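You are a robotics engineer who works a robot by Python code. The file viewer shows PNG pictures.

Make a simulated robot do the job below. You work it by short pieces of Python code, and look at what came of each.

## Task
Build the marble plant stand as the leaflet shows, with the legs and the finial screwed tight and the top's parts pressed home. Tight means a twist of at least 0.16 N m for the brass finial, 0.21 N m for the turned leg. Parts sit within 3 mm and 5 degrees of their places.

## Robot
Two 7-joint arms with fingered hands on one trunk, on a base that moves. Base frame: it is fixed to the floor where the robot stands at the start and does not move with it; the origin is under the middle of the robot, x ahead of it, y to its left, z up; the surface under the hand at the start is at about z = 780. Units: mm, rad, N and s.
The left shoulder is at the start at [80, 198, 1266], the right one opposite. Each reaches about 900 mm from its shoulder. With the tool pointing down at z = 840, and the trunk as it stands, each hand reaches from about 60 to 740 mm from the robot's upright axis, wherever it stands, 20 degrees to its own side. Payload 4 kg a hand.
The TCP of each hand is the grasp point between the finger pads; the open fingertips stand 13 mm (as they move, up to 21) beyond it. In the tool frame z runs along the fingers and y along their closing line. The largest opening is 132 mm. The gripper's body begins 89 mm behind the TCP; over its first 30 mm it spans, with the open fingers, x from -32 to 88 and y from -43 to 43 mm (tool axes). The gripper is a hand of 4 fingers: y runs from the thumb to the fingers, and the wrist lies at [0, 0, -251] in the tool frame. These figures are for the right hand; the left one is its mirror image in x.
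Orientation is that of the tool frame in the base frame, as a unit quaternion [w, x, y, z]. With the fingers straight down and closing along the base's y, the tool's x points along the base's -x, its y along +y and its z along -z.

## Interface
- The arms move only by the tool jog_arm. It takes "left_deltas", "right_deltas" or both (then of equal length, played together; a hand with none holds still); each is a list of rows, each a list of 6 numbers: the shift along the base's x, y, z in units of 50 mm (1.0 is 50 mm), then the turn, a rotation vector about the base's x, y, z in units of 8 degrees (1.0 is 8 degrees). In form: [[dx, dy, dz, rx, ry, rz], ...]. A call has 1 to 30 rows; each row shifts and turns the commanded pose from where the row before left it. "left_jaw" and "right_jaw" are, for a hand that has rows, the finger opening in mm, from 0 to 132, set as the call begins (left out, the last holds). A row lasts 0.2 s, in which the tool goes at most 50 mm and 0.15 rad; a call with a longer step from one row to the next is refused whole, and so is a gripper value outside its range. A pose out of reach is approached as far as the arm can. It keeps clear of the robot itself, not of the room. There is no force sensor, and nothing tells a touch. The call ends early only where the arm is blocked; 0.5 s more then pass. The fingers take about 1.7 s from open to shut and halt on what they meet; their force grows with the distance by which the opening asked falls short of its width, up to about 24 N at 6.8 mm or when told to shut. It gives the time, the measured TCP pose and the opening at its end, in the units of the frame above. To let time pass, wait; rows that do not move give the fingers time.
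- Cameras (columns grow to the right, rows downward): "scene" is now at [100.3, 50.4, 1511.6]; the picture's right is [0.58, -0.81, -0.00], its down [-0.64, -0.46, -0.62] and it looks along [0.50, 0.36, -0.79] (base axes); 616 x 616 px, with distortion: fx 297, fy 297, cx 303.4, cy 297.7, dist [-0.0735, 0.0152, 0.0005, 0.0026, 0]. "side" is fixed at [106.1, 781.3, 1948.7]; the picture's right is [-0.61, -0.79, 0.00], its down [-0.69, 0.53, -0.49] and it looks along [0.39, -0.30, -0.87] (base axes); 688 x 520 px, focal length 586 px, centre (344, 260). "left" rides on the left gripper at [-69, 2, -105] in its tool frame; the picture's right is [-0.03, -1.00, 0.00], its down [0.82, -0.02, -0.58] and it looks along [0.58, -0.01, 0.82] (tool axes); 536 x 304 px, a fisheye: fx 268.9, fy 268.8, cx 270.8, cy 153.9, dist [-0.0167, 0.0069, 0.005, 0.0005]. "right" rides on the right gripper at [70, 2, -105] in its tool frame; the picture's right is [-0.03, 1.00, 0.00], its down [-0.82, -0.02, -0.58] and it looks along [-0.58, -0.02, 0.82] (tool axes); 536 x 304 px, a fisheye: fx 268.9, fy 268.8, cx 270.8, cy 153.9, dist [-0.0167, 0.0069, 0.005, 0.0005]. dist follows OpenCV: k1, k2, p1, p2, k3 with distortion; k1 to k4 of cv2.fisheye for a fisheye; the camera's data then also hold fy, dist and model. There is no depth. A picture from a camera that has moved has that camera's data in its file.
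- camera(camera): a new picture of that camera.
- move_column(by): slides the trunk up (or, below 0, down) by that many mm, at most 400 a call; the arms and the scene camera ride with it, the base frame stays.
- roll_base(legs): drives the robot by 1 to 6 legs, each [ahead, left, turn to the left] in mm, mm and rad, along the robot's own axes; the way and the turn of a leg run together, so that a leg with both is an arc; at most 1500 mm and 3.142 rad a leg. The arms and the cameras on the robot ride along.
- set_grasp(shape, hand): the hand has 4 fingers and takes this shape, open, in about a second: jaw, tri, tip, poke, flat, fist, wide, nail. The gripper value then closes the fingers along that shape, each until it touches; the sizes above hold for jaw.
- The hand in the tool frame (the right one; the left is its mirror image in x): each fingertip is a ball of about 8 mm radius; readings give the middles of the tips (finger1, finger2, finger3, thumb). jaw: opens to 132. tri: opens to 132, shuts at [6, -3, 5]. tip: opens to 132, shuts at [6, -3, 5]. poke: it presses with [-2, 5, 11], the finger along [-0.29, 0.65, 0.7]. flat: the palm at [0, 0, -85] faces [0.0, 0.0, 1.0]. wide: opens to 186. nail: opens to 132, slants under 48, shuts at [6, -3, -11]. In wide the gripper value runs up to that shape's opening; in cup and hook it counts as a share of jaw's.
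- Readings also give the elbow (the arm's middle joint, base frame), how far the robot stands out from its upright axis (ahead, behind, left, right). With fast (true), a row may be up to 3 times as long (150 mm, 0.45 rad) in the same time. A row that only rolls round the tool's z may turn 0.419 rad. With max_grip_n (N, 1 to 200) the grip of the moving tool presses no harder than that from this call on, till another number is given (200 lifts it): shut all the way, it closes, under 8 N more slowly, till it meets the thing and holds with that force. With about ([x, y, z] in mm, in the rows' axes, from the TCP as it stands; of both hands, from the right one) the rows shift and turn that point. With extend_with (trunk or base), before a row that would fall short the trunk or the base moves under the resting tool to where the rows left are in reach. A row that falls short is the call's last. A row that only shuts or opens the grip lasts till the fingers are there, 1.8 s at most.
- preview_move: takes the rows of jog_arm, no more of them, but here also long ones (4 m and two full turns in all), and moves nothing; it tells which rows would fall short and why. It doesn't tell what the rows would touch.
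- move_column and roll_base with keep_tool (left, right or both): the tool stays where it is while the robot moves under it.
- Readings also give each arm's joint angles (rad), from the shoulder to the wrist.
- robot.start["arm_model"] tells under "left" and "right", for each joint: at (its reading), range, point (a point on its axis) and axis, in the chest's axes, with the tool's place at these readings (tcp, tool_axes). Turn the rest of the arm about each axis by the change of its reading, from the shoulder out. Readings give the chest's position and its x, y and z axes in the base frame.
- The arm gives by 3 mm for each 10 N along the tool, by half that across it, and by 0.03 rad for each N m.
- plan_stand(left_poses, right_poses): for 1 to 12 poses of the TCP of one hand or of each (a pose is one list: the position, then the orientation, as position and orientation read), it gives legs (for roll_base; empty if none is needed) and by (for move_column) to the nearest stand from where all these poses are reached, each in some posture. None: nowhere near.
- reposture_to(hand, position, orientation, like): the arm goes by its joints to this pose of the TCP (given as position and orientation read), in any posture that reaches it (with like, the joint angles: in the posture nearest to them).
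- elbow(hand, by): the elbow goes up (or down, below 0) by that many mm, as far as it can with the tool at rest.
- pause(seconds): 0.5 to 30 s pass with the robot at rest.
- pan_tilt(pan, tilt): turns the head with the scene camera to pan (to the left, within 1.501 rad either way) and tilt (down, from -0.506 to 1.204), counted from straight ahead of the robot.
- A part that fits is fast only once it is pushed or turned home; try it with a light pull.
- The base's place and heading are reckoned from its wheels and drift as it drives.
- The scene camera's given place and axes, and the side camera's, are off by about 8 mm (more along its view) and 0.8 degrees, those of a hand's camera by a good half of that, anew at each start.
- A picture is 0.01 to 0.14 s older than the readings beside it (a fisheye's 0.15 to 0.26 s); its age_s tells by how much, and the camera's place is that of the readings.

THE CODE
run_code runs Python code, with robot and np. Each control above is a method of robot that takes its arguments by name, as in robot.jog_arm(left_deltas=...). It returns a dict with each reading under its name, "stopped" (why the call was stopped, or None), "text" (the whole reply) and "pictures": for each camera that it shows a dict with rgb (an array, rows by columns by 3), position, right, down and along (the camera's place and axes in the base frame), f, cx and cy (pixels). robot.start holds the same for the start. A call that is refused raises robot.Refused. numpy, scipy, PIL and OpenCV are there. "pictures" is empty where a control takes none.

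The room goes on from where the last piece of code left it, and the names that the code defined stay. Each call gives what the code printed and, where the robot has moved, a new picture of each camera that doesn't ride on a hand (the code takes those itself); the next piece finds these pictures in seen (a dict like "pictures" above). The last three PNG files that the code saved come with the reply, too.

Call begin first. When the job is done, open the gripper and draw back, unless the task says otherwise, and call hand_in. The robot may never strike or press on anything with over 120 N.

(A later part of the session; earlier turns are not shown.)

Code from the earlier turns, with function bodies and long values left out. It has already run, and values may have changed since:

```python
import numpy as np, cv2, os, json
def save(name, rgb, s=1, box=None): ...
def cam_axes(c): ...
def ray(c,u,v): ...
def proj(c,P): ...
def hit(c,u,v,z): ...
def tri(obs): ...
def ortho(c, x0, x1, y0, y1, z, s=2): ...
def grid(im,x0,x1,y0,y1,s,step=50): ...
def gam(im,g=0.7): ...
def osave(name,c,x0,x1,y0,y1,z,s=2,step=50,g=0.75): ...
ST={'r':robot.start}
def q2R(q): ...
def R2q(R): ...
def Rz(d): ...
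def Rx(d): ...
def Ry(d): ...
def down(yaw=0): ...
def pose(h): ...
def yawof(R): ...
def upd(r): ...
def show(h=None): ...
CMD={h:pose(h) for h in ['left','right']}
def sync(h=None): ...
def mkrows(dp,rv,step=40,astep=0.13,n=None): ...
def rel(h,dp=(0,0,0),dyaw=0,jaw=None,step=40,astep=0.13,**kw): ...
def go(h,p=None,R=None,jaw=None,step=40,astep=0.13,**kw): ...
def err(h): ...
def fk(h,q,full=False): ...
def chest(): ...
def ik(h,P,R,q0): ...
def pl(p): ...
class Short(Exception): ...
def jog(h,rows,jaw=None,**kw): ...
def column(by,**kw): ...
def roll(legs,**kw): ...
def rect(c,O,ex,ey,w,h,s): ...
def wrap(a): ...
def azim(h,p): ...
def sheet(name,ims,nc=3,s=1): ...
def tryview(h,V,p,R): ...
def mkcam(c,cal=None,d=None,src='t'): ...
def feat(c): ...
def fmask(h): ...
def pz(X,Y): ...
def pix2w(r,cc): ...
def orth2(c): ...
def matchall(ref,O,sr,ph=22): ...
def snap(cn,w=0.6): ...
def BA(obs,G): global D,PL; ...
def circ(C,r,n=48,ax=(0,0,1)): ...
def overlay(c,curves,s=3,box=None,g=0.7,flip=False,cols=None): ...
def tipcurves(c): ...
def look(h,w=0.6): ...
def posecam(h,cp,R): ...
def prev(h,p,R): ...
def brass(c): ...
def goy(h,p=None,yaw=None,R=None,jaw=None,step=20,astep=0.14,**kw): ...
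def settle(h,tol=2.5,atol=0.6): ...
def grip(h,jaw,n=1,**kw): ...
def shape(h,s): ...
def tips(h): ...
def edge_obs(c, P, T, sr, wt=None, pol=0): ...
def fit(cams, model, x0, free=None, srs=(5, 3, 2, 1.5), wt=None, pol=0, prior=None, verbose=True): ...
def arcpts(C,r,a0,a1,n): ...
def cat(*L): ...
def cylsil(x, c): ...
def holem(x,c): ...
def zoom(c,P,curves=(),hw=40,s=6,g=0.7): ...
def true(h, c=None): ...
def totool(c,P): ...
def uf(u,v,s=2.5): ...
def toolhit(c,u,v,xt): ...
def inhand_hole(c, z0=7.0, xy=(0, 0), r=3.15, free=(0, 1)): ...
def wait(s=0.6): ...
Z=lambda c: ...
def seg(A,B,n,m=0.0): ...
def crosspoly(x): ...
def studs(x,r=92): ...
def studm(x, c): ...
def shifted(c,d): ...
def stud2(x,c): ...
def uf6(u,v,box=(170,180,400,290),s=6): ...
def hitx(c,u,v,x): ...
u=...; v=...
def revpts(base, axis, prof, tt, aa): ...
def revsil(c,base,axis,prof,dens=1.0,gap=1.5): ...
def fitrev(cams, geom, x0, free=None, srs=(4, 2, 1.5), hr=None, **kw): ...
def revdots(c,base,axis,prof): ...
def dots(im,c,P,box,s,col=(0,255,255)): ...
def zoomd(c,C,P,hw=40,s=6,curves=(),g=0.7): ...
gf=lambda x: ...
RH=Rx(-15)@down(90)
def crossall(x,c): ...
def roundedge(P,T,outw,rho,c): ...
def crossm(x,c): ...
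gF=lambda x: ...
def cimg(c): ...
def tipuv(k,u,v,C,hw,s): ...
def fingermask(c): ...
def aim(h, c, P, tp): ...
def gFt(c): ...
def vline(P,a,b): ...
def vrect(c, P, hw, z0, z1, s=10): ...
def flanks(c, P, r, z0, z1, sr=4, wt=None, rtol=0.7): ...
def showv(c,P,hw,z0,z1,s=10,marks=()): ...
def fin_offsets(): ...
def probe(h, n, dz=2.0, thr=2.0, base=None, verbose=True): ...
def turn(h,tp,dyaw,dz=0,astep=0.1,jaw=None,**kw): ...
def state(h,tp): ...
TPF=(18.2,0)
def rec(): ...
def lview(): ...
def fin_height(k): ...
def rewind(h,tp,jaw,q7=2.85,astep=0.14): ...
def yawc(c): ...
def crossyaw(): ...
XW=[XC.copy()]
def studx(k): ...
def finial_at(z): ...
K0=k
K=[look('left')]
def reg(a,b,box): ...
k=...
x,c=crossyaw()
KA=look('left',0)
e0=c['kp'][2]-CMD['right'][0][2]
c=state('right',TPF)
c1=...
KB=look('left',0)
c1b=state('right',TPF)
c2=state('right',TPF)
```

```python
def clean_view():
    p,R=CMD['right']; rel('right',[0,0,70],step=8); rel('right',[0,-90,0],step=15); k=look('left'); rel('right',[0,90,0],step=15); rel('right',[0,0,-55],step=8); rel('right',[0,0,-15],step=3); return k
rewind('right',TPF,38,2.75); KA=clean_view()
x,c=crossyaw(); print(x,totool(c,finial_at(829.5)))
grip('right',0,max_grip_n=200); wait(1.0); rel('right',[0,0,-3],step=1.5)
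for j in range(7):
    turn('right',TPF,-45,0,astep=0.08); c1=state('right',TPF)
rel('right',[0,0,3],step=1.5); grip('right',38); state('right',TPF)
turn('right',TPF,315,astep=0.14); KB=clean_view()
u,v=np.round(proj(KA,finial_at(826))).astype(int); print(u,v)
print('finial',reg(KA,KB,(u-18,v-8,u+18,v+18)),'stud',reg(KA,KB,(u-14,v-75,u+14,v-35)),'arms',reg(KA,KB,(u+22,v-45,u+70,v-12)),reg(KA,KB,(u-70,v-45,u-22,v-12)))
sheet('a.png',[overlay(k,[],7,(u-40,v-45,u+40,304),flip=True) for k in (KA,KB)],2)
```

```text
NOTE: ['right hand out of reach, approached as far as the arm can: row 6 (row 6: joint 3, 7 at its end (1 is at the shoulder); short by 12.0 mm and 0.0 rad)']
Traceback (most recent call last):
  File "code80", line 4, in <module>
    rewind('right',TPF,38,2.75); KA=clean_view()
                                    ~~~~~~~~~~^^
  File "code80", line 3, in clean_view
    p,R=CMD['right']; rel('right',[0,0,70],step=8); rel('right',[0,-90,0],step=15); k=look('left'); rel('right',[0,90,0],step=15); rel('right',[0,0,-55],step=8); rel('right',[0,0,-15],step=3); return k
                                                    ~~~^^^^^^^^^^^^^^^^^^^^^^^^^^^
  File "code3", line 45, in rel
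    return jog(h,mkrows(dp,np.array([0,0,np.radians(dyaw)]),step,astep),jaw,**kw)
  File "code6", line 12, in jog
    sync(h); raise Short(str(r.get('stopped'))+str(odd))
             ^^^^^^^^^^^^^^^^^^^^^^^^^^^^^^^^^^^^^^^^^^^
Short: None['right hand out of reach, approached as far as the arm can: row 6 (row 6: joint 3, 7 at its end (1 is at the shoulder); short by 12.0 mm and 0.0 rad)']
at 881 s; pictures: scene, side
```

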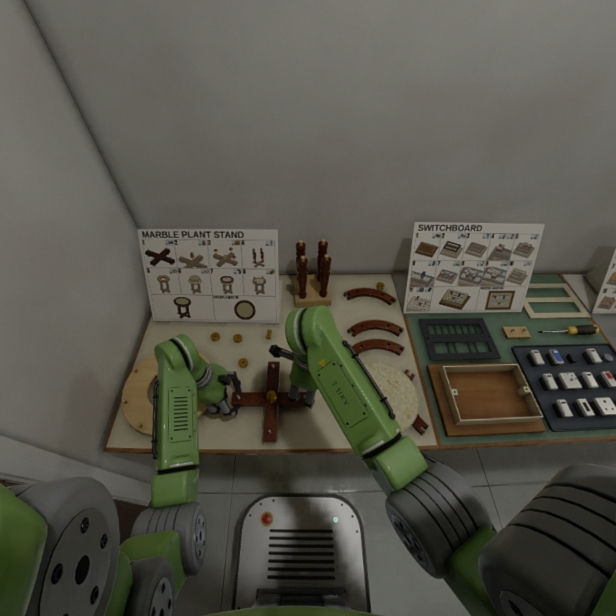

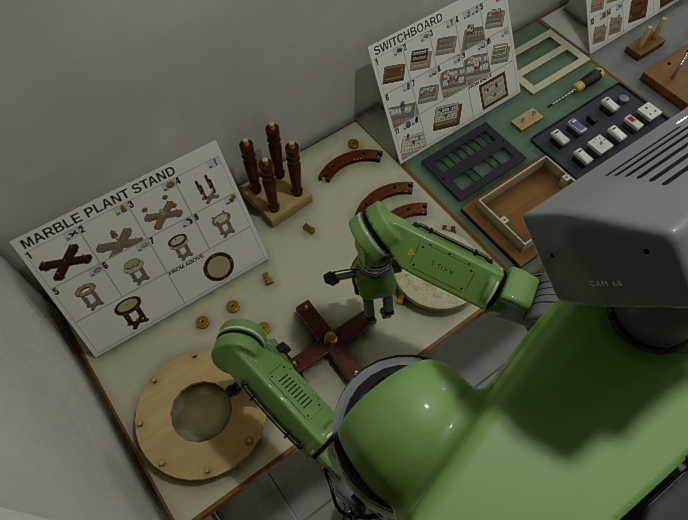

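```python
Raway=CMD['right']; KA=look('left')
def to_finial(yaw,z=829.5):
    R=down(yaw); goy('right',finial_at(900)-R@[18.2,0,5],R=R,step=12); x,c=crossyaw()
    rel('right',aim('right',c,finial_at(z+14),[18.2,0,5]),step=8); x,c=crossyaw()
    rel('right',aim('right',c,finial_at(z),[18.2,0,5]),step=3); x,c=crossyaw(); print(x,totool(c,finial_at(z)))
to_finial(235)
grip('right',0,max_grip_n=200); wait(1.0); rel('right',[0,0,-3],step=1.5)
for j in range(7):
    turn('right',TPF,-45,0,astep=0.08); c1=state('right',TPF)
rel('right',[0,0,3],step=1.5); grip('right',38); state('right',TPF)
rel('right',[0,0,70],step=8); turn('right',TPF,290,astep=0.14); goy('right',Raway[0],200); KB=look('left')
u,v=np.round(proj(KA,finial_at(826))).astype(int); print(u,v)
print('finial',reg(KA,KB,(u-18,v-22,u+18,298)),'stud',reg(KA,KB,(u-14,v-75,u+14,v-35)),'arms',reg(KA,KB,(u+22,v-45,u+70,v-12)),reg(KA,KB,(u-70,v-45,u-22,v-12)))
sheet('a.png',[overlay(k,[],7,(u-40,v-45,u+40,304),flip=True) for k in (KA,KB)],2)
```

```text
[479.95 540.95  -0.87] [17.61 -0.37  4.34]
yaw -170 q7 -1.75 z 833.0 e [ 1.23 -0.8   2.76] rot [-0.33 -0.33  0.07] w 12.0 tips [[18.3, 14.9, 3.9], [17.2, -15.2, 3.7]]
yaw 145 q7 -0.97 z 833.0 e [ 1.03 -2.32  2.88] rot [-0.23 -0.31 -0.1 ] w 12.0 tips [[18.6, 13.6, 3.7], [17.2, -15.2, 3.7]]
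yaw 100 q7 -0.22 z 833.9 e [ 0.76 -1.66  3.66] rot [-0.16  0.18 -0.05] w 12.3 tips [[18.6, 13.6, 3.7], [17.2, -15.2, 3.7]]
yaw 55 q7 0.51 z 833.0 e [ 0.55 -1.11  2.82] rot [-0.13  0.23  0.17] w 11.0 tips [[18.6, 13.6, 3.7], [18.1, -14.3, 4.8]]
yaw 10 q7 1.23 z 833.6 e [ 3.   -1.12  3.44] rot [0.22 0.38 0.27] w 10.1 tips [[17.6, 12.7, 4.3], [17.4, -12.3, 4.1]]
yaw -35 q7 1.97 z 834.2 e [ 3.32 -2.18  3.9 ] rot [-0.04 -0.2   0.39] w 0.0 tips [[17.8, 5.6, 6.2], [18.0, -7.8, 4.6]]
yaw -80 q7 2.71 z 831.6 e [ 1.87 -5.53  1.25] rot [-0.2   0.08  0.25] w 0.0 tips [[18.0, 3.4, 4.0], [16.1, -6.0, 4.0]]
yaw -80 q7 2.71 z 834.9 e [ 3.07 -3.51  1.53] rot [-0.12 -0.04  0.18] w 37.7 tips [[18.4, 27.7, 5.4], [19.0, -28.2, 5.8]]
263 272
finial [-4.3   0.71  0.25] stud [-2.75  4.98  0.4 ] arms [-2.59  2.99  0.61] [  4.18 -38.78   0.2 ]
at 929 s; pictures: scene, side, a.png
```

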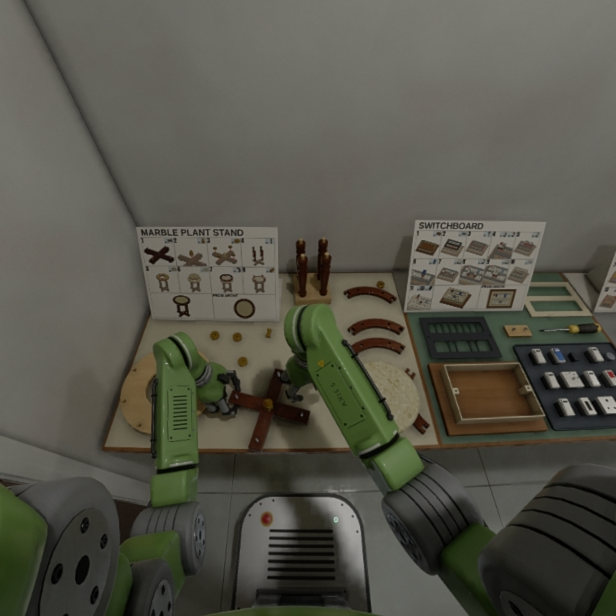

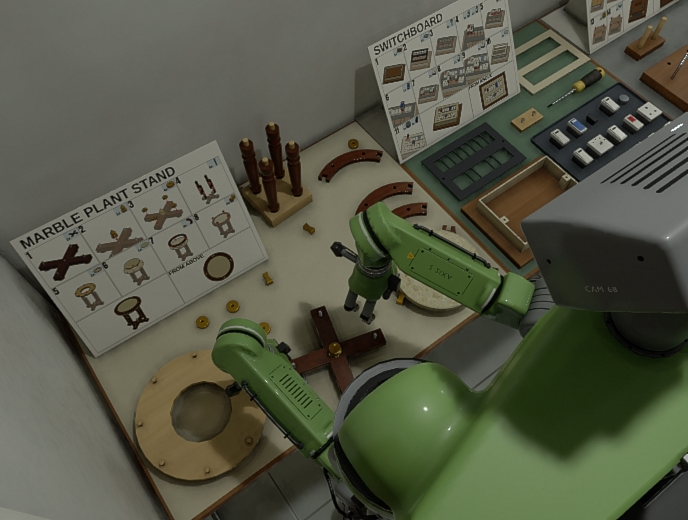

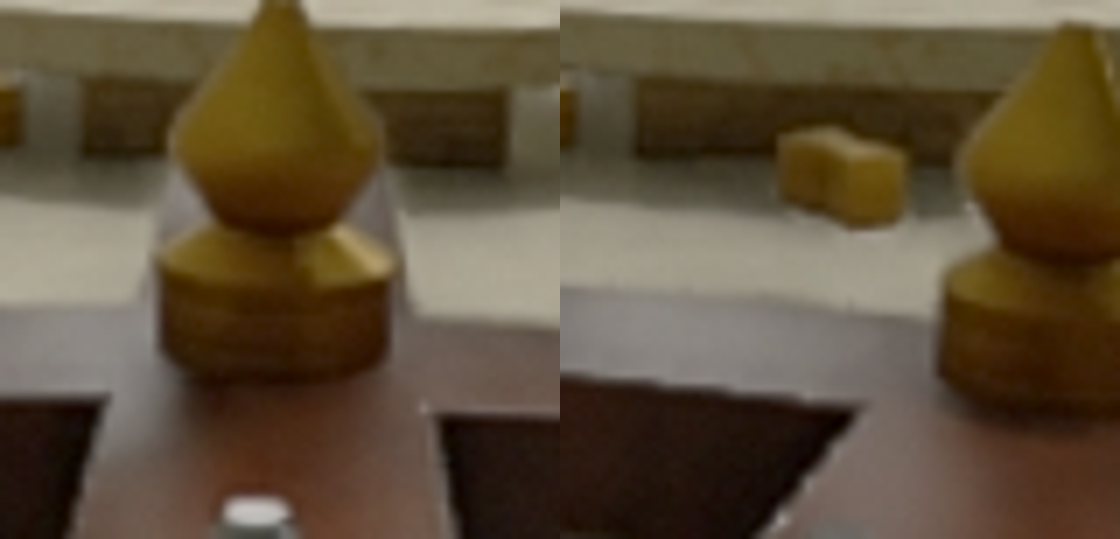

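```python
grip('left',70); rel('left',[0,8,45],step=6)
goy('right',[440,540,915],180,jaw=132,step=12); wait(0.8); c=look('right')
best=None
P0=hit(c,*proj(c,[458,545,809]),809)
osave('a.png',c,330,600,400,680,809,3,20)
save('b.png',overlay(c,[],2.5,flip=True))
```

```text
at 936 s; pictures: scene, side, a.png, b.png
```

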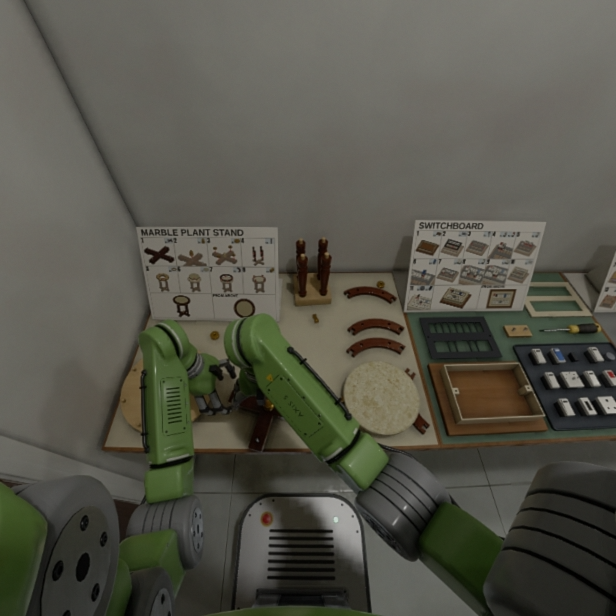

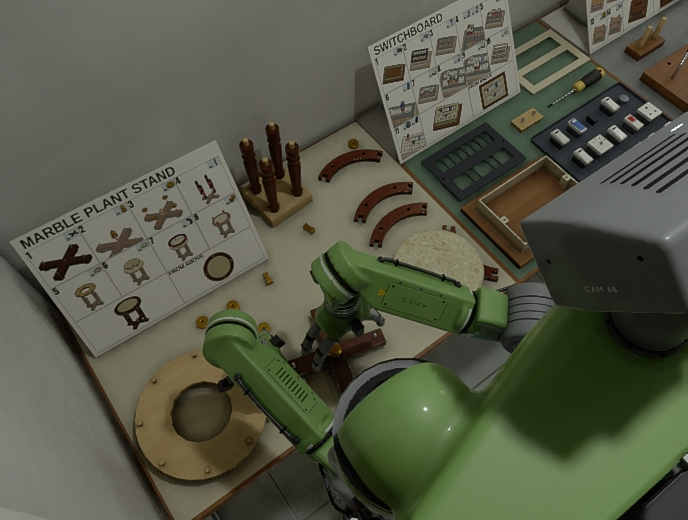

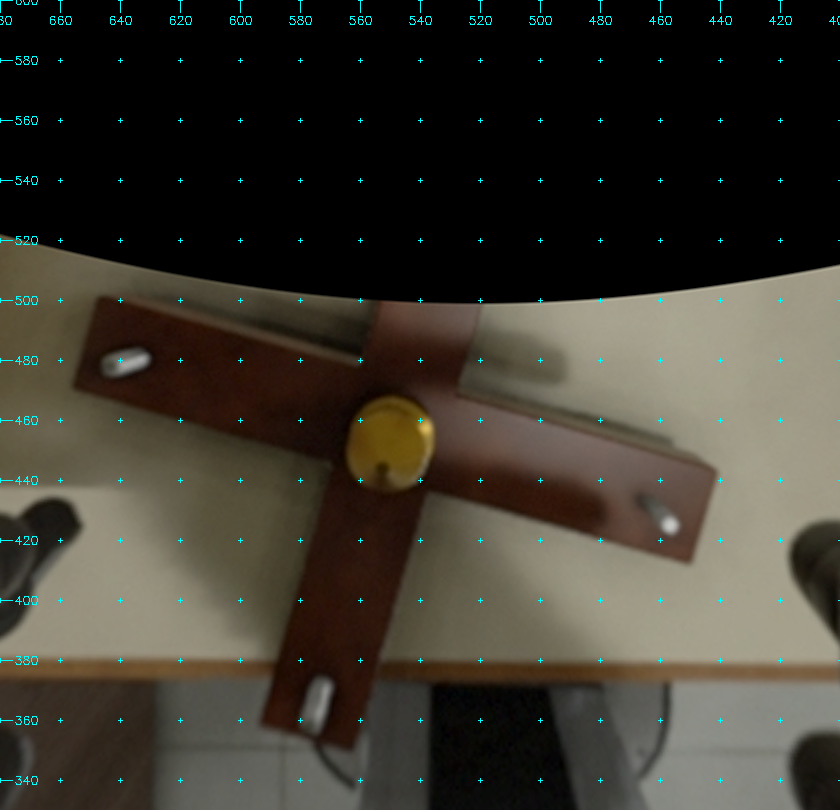

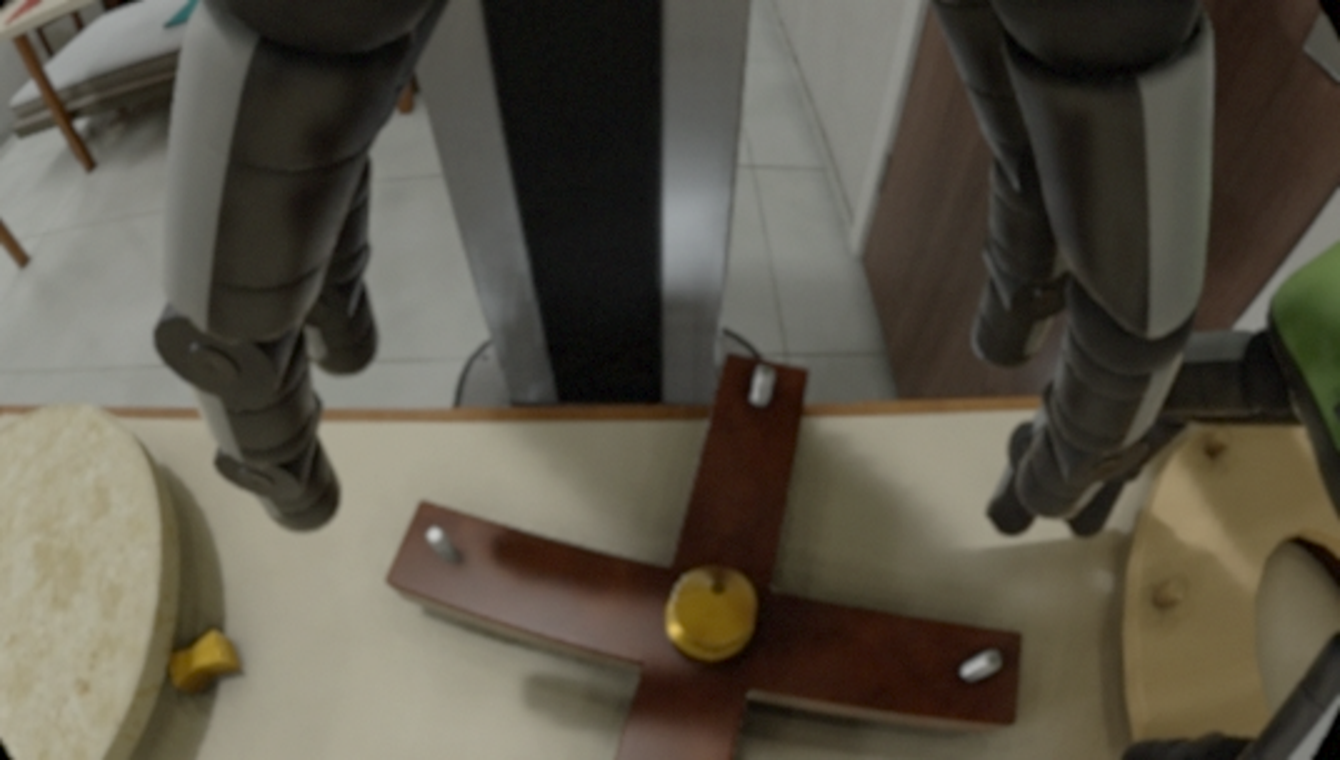

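```python
XW[0][[0,1,3]]=[457,549,-15.5]; x,c=crossyaw(); print(x)
rel('left',[0,25,25],step=8)
grip('right',38); to_finial(180+x[2])
grip('right',0,max_grip_n=12); wait(1.0); rel('right',[0,0,8],step=2); x,c=crossyaw(); state('right',TPF)
A=CMD['right'][0]+CMD['right'][1]@[18.2,0,0]
rel('right',[490-x[0],540-x[1],0],step=4); turn('right',TPF,-x[2],astep=0.03); x,c=crossyaw(); print(x)
rel('right',[0,0,-8],step=2); x,c=crossyaw(); print(x); state('right',TPF); grip('right',38); x,c=crossyaw(); print(x)
save('a.png',overlay(c,[np.vstack([crosspoly(XW[0]),crosspoly(XW[0])[:1]])],2.5,flip=True))
```

```text
[456.62 548.78 -15.87]
[455.18 548.6  -15.98] [15.11  0.64  4.57]
yaw 164 q7 -1.29 z 841.7 e [ 2.26 -2.09  0.47] rot [ 0.07  0.3  -0.02] w 8.0 tips [[18.3, 14.7, 4.9], [19.7, -12.2, 4.1]]
[445.36 552.39 -14.72]
[446.55 552.57 -14.35]
yaw 178 q7 -1.58 z 834.8 e [ 2.89 -1.81  1.65] rot [-0.22 -0.1  -0.01] w 7.9 tips [[18.3, 14.7, 4.9], [19.1, -12.4, 4.9]]
[458.79 550.28 -13.8 ]
at 960 s; pictures: scene, side, a.png
```

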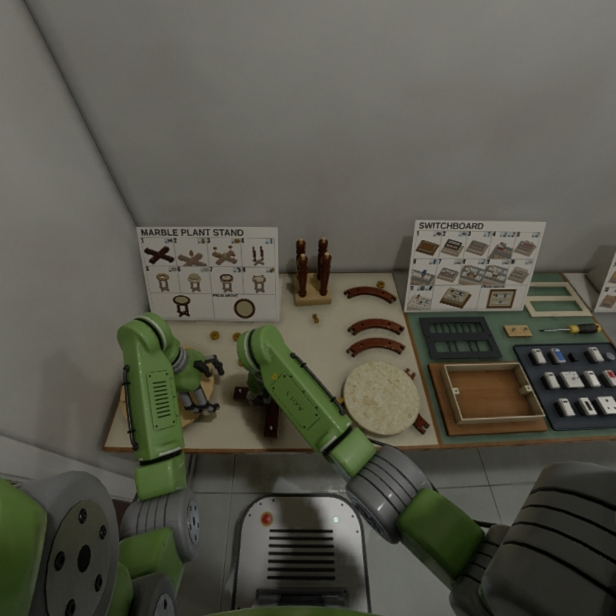

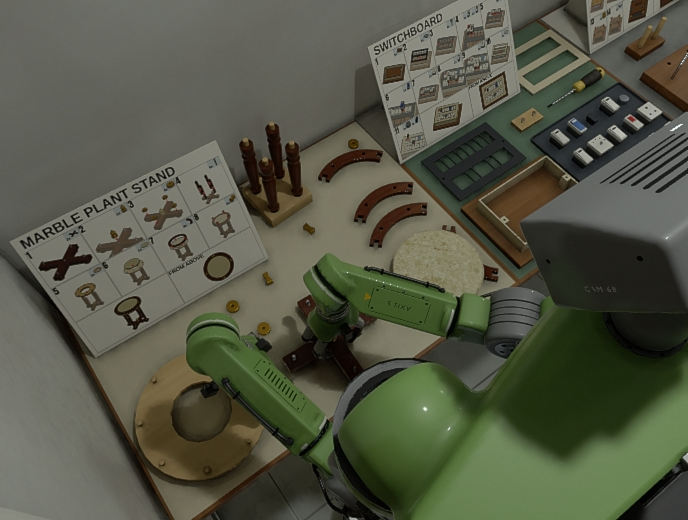

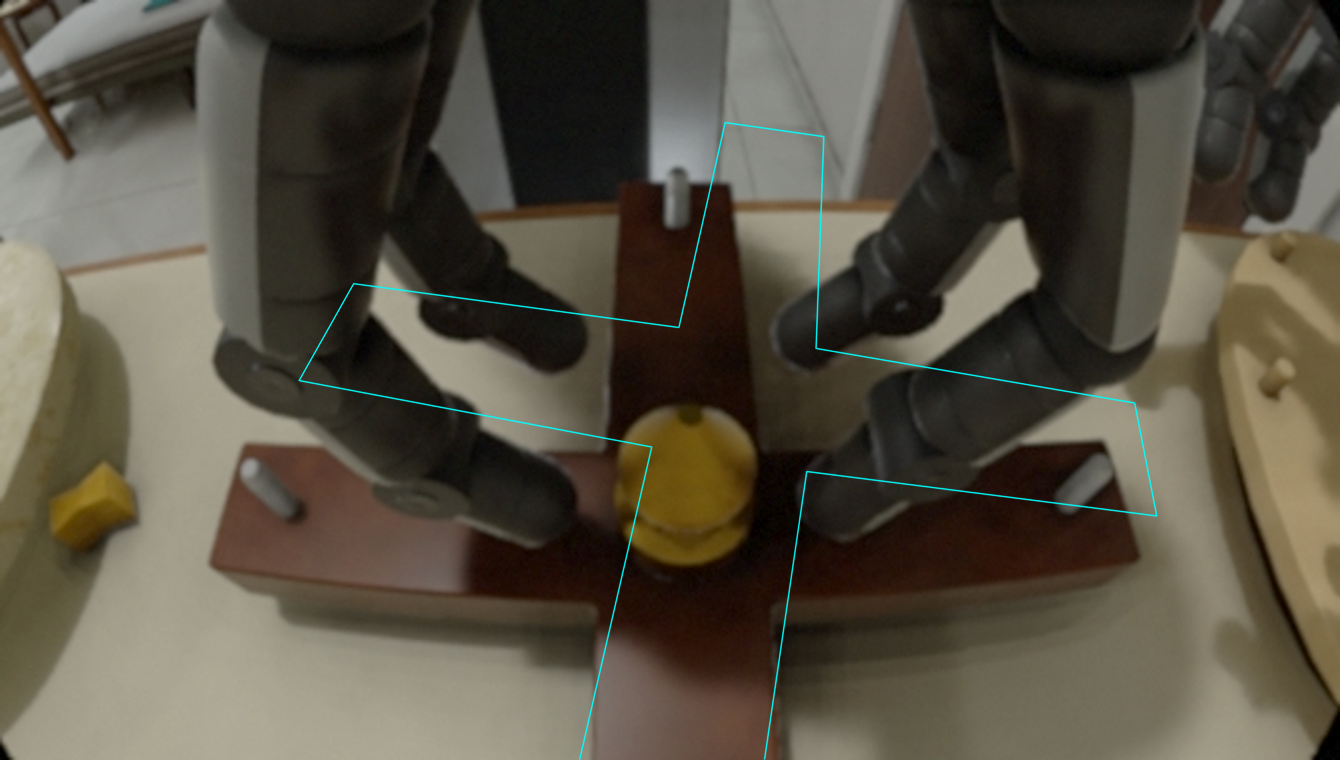

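```python
XW[0][[0,1,3]]=[490,540,-1]; x,c=crossyaw(); print(x)
def armpt(k,r,z): P=XW[0][:3]+Rz(XW[0][3]+90*k)@[r,0,0]; P[2]=z; return P
grip('left',80,max_grip_n=200); sync('left')
pL=armpt(1,97,805)+[-17,0,0]-RH@np.array([18,0,5])
goy('left',pL+[0,0,40],R=RH,step=8); goy('left',pL,R=RH,step=5)
grip('right',0,max_grip_n=200); wait(1.0); rel('right',[0,0,5.5],step=2); state('right',TPF)
K=[look('left')]; print(tips('left')[[1,2]])
for F in (2,3,5):
    grip('left',54,max_grip_n=F); wait(2.0); K.append(look('left')); print(F,ST['r']['left_width'],tips('left').tolist())
sheet('a.png',[overlay(k,[],2.5,(160,130,400,304),flip=True) for k in K],2)
```

```text
[495.33 535.01  -3.18]
yaw 178 q7 -1.59 z 837.2 e [ 1.14 -1.6  -1.51] rot [-0.33  0.06 -0.01] w 8.9 tips [[18.7, 13.9, 4.0], [17.8, -12.9, 4.1]]
[[ 18.   48.1   4.4]
 [ 18.2 -48.4   5.6]]
2 53.7 [[-18.7, 35.1, 4.7], [17.1, 34.8, 5.4], [17.9, -35.0, 5.0], [-19.1, -34.9, 5.6]]
3 53.7 [[-18.7, 35.1, 4.7], [17.1, 34.8, 5.4], [17.9, -35.0, 5.0], [-19.1, -34.9, 5.6]]
5 53.7 [[-18.7, 35.1, 4.7], [17.1, 34.8, 5.4], [17.9, -35.0, 5.0], [-19.1, -34.9, 5.6]]
at 980 s; pictures: scene, side, a.png
```

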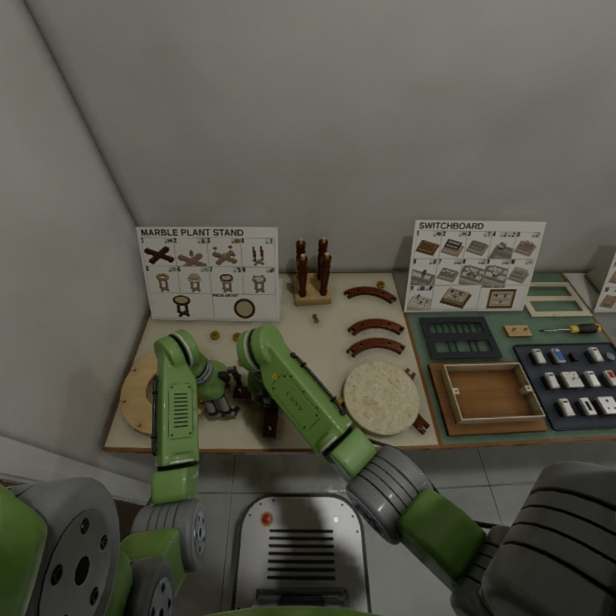

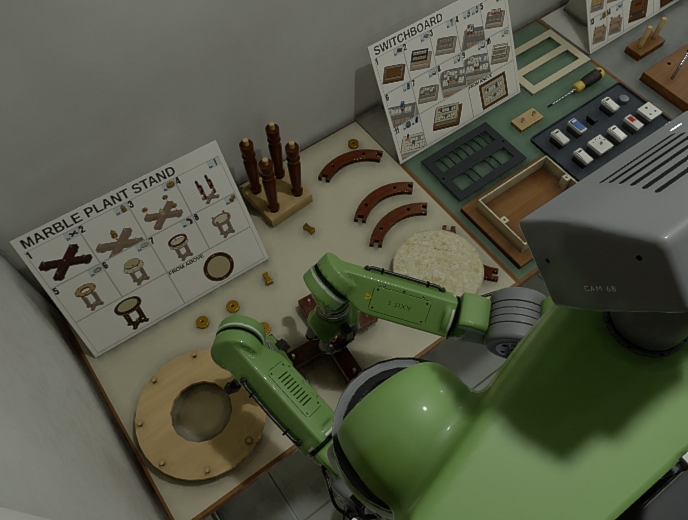

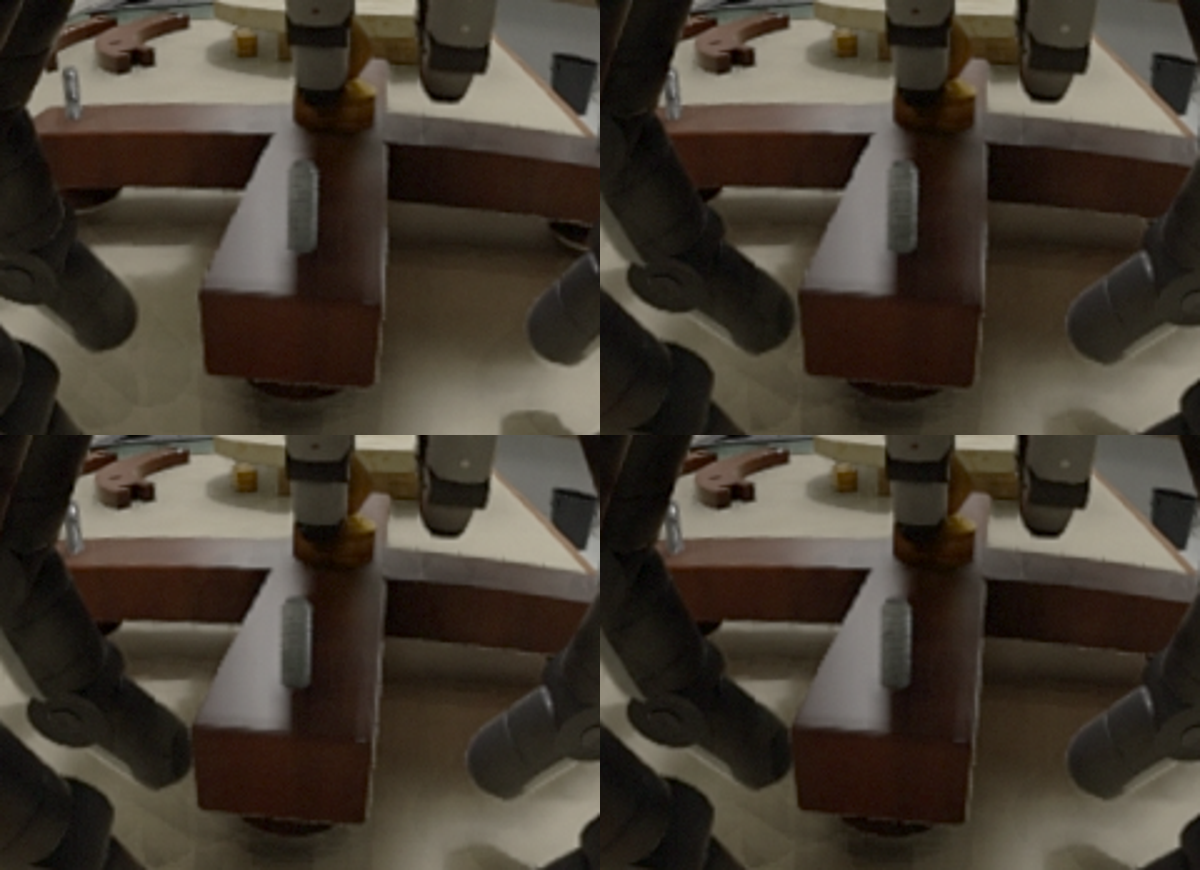

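```python
print(ST['r']['text'])
print(reg(K[0],K[1],(230,262,290,296)),reg(K[1],K[2],(230,262,290,296)),reg(K[2],K[3],(230,262,290,296)))
c=look('right'); save('a.png',overlay(c,[],2.5,flip=True))
```

```text
time_s: 979.9
left_position: [485.8, 651.3, 805.8]
left_orientation: [0.092, 0.701, -0.701, 0.092]
left_width: 53.7
left_shape: jaw
left_fingertips: [[-18.7, 35.1, 4.7], [17.1, 34.8, 5.4], [17.9, -35.0, 5.0], [-19.1, -34.9, 5.6]]
left_joint angles: [0.171, -0.3, 0.506, 1.606, 2.548, 2.33, -0.939]
left_elbow: [183.2, 670.6, 1012.0]
right_position: [473.5, 536.5, 836.7]
right_orientation: [0.002, 1.0, -0.017, 0.0]
right_width: 8.9
right_shape: jaw
right_fingertips: [[18.3, 13.8, 4.6], [-17.5, 4.7, 4.6], [-18.4, -3.9, 4.7], [18.4, -12.3, 5.2]]
right_joint angles: [-0.719, -0.248, 1.063, 0.915, 2.391, 2.149, -1.588]
right_elbow: [234.5, 342.1, 1076.3]
trunk travel left (down, up): [-740.0, 100.0]
robot x, y, heading: [79.6, 469.8, -0.021]
stands out: [487.0, 275.0, 313.0, 308.0]
chest position: [79.8, 472.5, 1327.6]
chest axes: [[0.9997, -0.0237, -0.0018], [0.0237, 0.9997, -0.0008], [0.0018, 0.0007, 1.0]]
head pan, tilt: [0.0, 0.899]
[0.03 0.01 1.  ] [0.17 0.04 0.98] [ 0.03 -0.03  1.  ]
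at 981 s; pictures: scene, side, a.png
```

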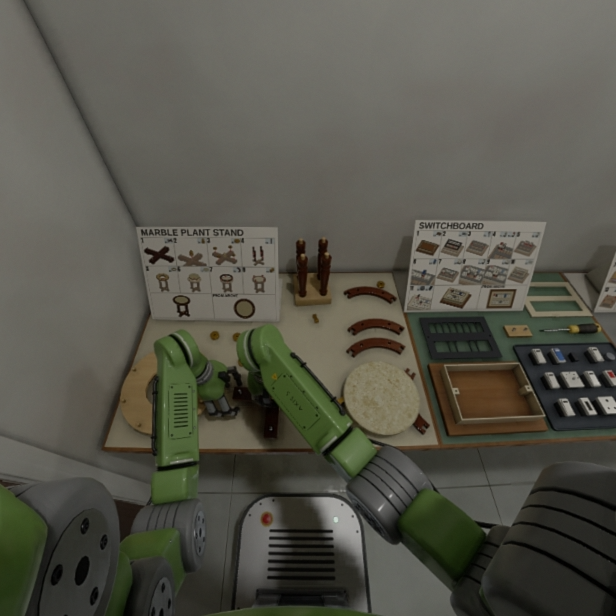

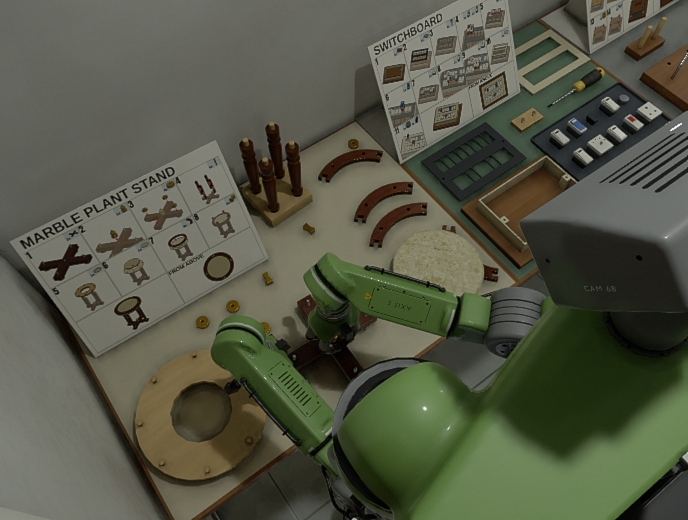

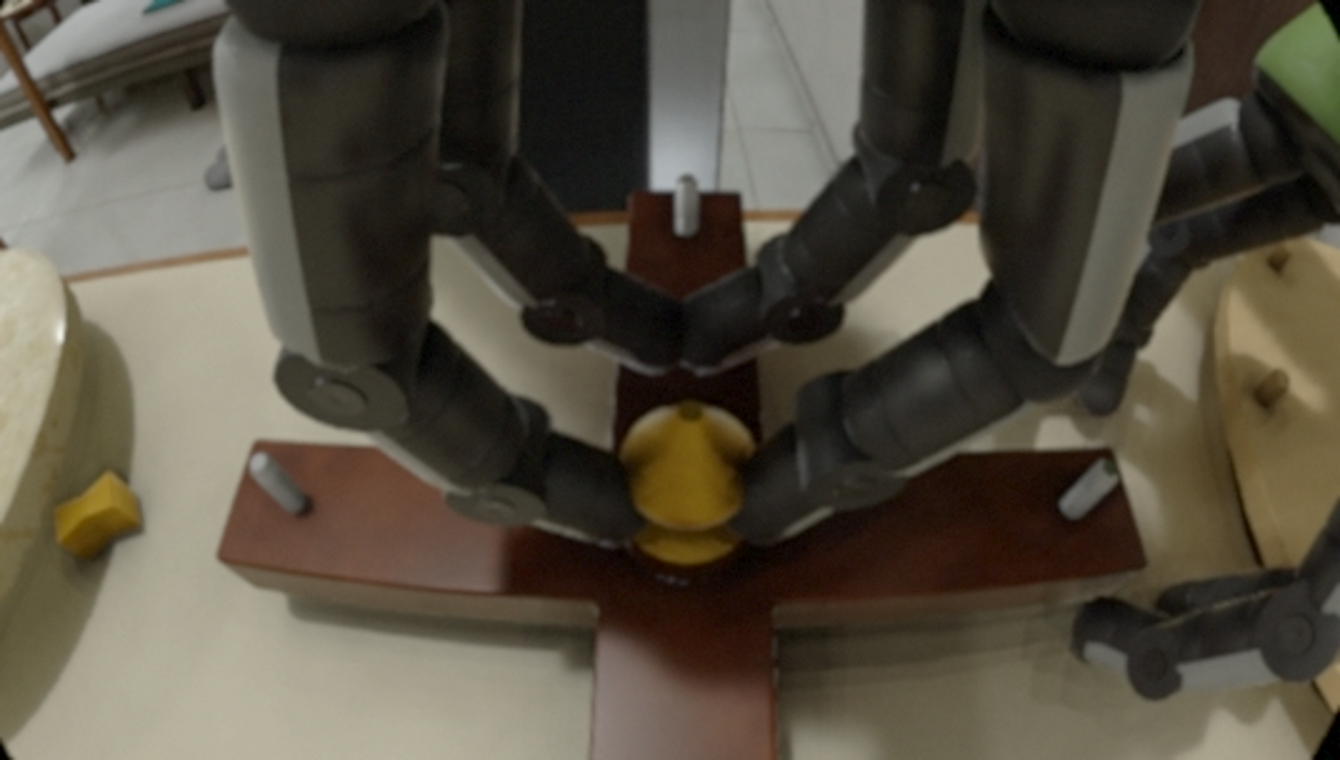

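```python
rel('right',[0,0,2.5]); grip('left',66,max_grip_n=200); rel('left',[-8,0,1],step=2)
K=[look('left')]; print(tips('left')[[1,2]])
for F in (2,3,5):
    grip('left',46,max_grip_n=F); wait(2.5); K.append(look('left')); print(F,ST['r']['left_width'],tips('left').tolist(),tips('right')[[0,3]].tolist())
    if ST['r']['left_width']<47 and tips('left')[1][1]<32 and tips('left')[2][1]>-32: break
sheet('a.png',[overlay(k,[],2.5,(160,130,400,304),flip=True) for k in K],2)
```

```text
[[ 17.6  41.3   6.4]
 [ 17.6 -41.7   5. ]]
2 45.5 [[-18.4, 31.5, 4.9], [18.6, 30.3, 5.0], [17.8, -30.4, 5.3], [-19.4, -31.0, 4.7]] [[19.0, 13.4, 5.7], [17.9, -11.8, 3.8]]
at 989 s; pictures: scene, side, a.png
```

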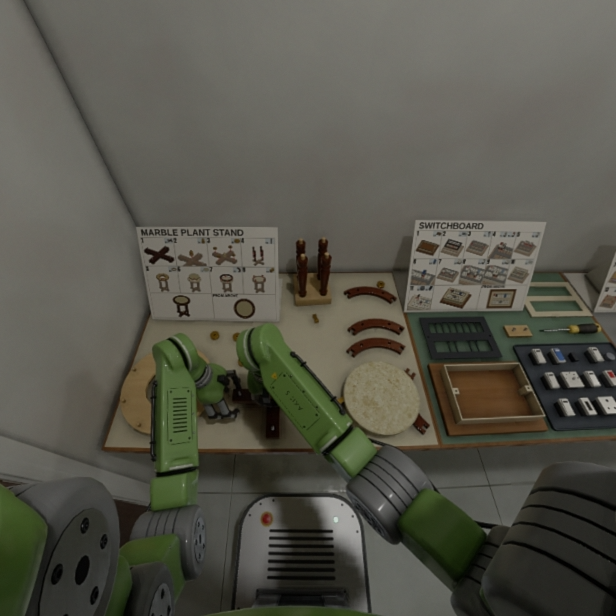

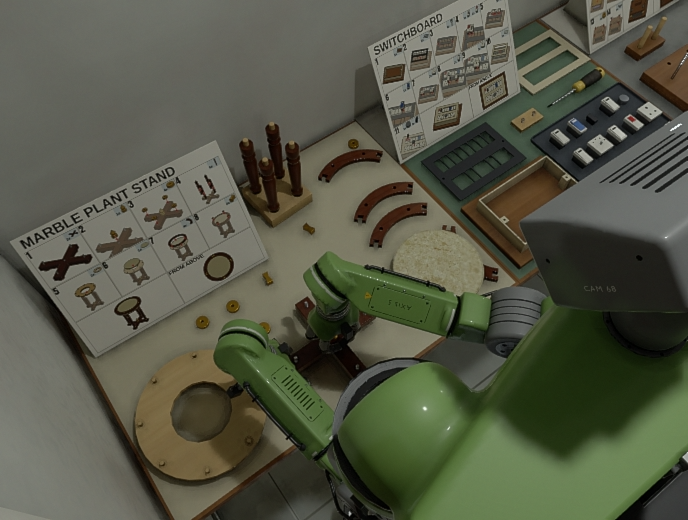

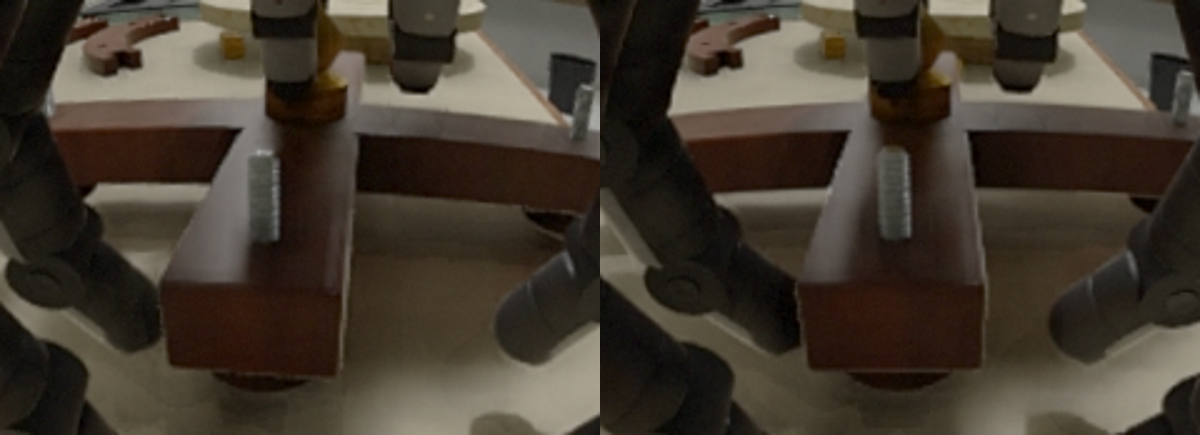

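```python
rel('left',[2,0,0]); rel('right',[0,0,-8],step=2); rel('right',[0,0,-9],step=1.5); state('right',TPF)
grip('left',46,max_grip_n=200)
K=[look('left')]
u,v=271,196
print('step  finger / arm end / far bg / near bg')
for j in range(7):
    rel('left',[-0.8,0,0]); k=look('left'); K.append(k)
    def cum(box): return sum(reg(K[i],K[i+1],box)[0] for i in range(len(K)-1))
    print('%.1f'%(0.8*(j+1)),'finger %.2f'%cum((332,160,372,192)),'arm end %.2f'%cum((240,150,305,200)),'stud %.2f'%cum((268,205,296,246)),'bg arcs %.2f'%cum((325,272,375,298)),'hand x',k['kp'][0])
sheet('a.png',[overlay(k,[],2.5,(160,130,400,304),flip=True) for k in (K[0],K[-1])],2)
rel('left',[5.6,0,0],step=2); rel('right',[0,0,9],step=2)
```

```text
yaw 178 q7 -1.57 z 832.9 e [1.98 0.84 9.03] rot [-0.37 -0.86  0.05] w 10.5 tips [[17.7, 13.2, 3.7], [18.3, -11.8, 2.9]]
step  finger / arm end / far bg / near bg
0.8 finger 0.25 arm end 1.05 stud 0.96 bg arcs -0.09 hand x 477.832234773668
1.6 finger 0.12 arm end 1.03 stud 0.97 bg arcs 0.38 hand x 477.91951160554356
2.4 finger 0.39 arm end 1.80 stud 1.84 bg arcs 0.07 hand x 477.3999382117453
3.2 finger 0.84 arm end 3.21 stud 3.26 bg arcs 0.30 hand x 478.32130538334314
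4.0 finger 1.00 arm end 3.81 stud 3.79 bg arcs 0.51 hand x 477.960599918913
4.8 finger 1.09 arm end 4.10 stud 4.32 bg arcs 0.53 hand x 475.72397179712533
5.6 finger 0.96 arm end 0.47 stud 10.60 bg arcs 0.10 hand x 474.7532752223842
at 1004 s; pictures: scene, side, a.png
```

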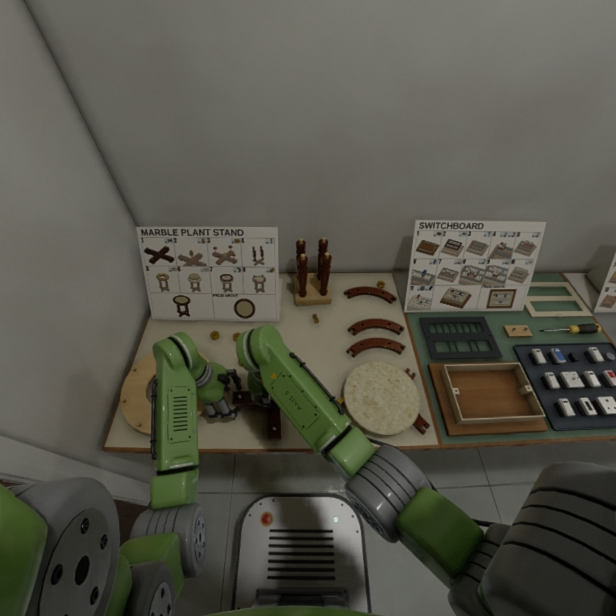

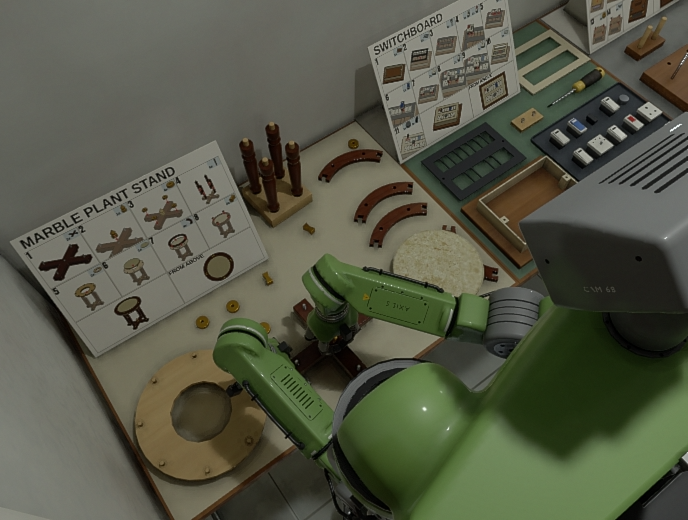

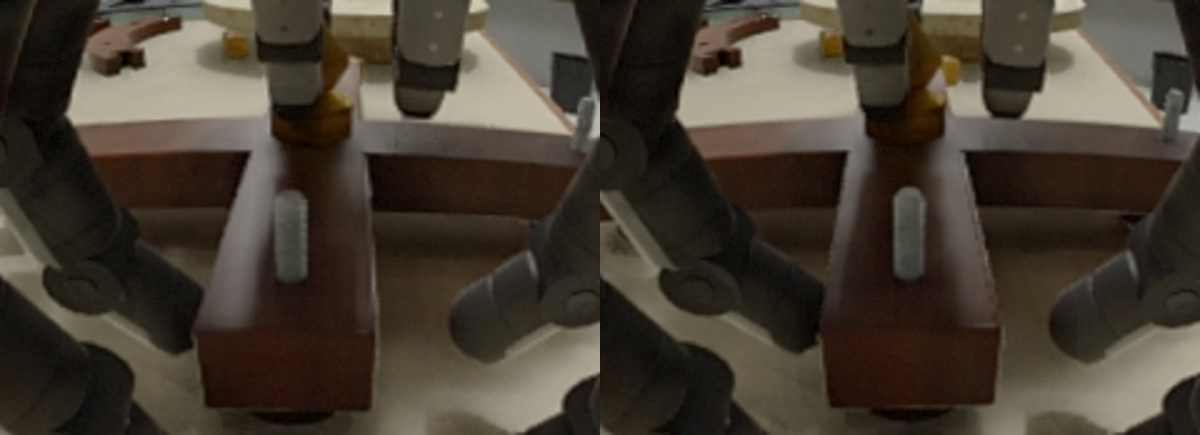

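```python
grip('right',40); grip('left',64); XW[0][3]=4; x,c=crossyaw(); x,c=crossyaw(); print(x)
cl=look('left'); rel('left',aim('left',cl,armpt(1,97,802),[18,0,5]),step=2); grip('left',25); wait(0.5); print(tips('left'))
x,c=crossyaw(); print(x)
rel('right',aim('right',c,finial_at(820.5),[18.2,0,5]),step=3); c,e0=probe('right',3,dz=1.0,thr=0.9)
x,c=crossyaw(); print(x,totool(c,finial_at(819)))
im0=overlay(c,[],3,(170,30,370,200),flip=True)
grip('right',0,max_grip_n=200); wait(0.8); c=state('right',TPF); im1=overlay(c,[],3,(170,30,370,200),flip=True); k=look('left',0)
save('a.png',np.hstack([im0,im1])); save('b.png',overlay(k,[],4,(200,200,340,304),flip=True))
```

```text
[493.61 537.53   3.4 ]
[[-18.2   3.   -3. ]
 [ 18.1  23.    4. ]
 [ 17.9 -20.9   2.5]
 [-18.6  -9.5  -0.7]]
[496.39 537.62   1.  ]
[476.1 538.1 826.3] lag 0.2 exy [ 0.22 -1.68] tips z [5.5 5.7 5.5 5.5]
[477.9 539.6 827. ] lag 1.9 exy [ 1.97 -0.09] tips z [5.5 5.7 5.5 5. ]
[496.47 538.06   0.5 ] [18.67  1.11  8.17]
yaw 178 q7 -1.56 z 826.9 e [1.91 0.49 1.88] rot [-0.07  0.38 -0.38] w 13.4 tips [[17.8, 18.8, 5.2], [18.9, -12.7, 4.2]]
at 1021 s; pictures: scene, side, a.png, b.png
```

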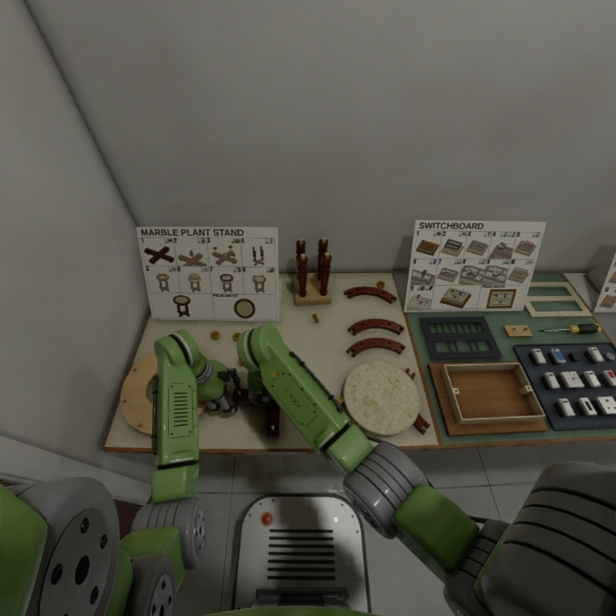

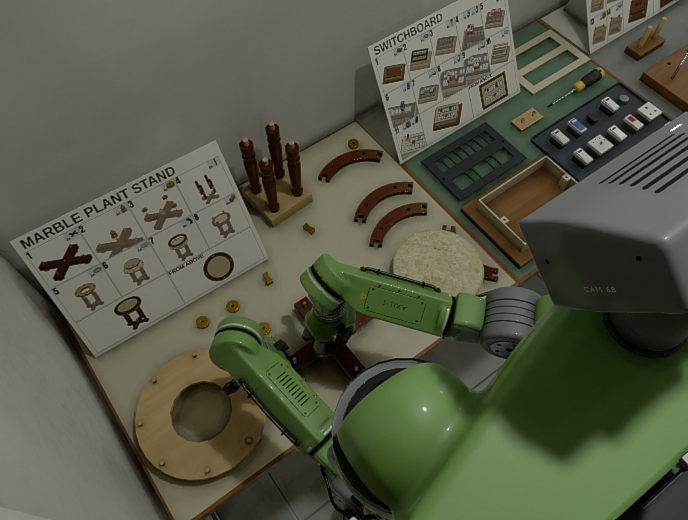

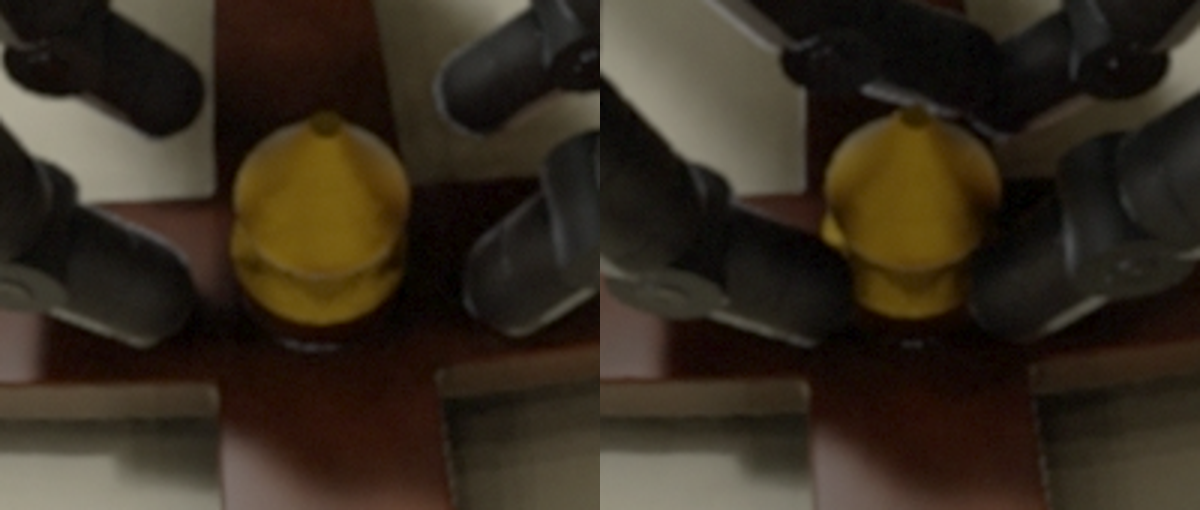

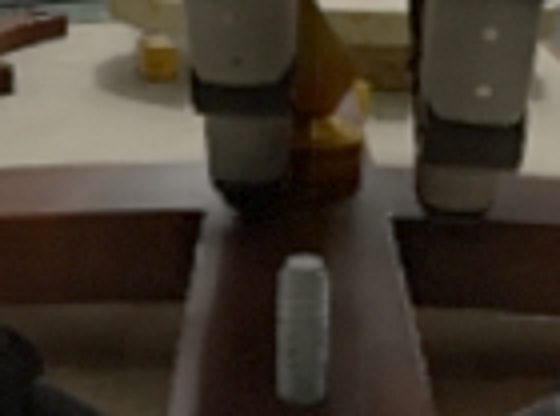

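```python
grip('right',40); rel('right',[0,0,1.5]); rel('right',[-6.5,0,0],step=2); k=look('left'); c=look('right',0)
gFw=lambda x:(x[:3],[0,0,1],[(0,12.5),(11,12.5),(17,7),(24.5,11.2),(41.5,1.5)])
def vv(k): 
    im=showv(k,[490,538,809],40,795,855,8); 
    return im
save('b.png',vv(k)); save('a.png',overlay(c,[np.vstack([crosspoly(XW[0]),crosspoly(XW[0])[:1]])],2.5,flip=True)); print(c['kp'],k['position'])
```

```text
[469.5  538.21 825.14] [488.4  744.52 876.06]
at 1025 s; pictures: scene, side, b.png, a.png
```

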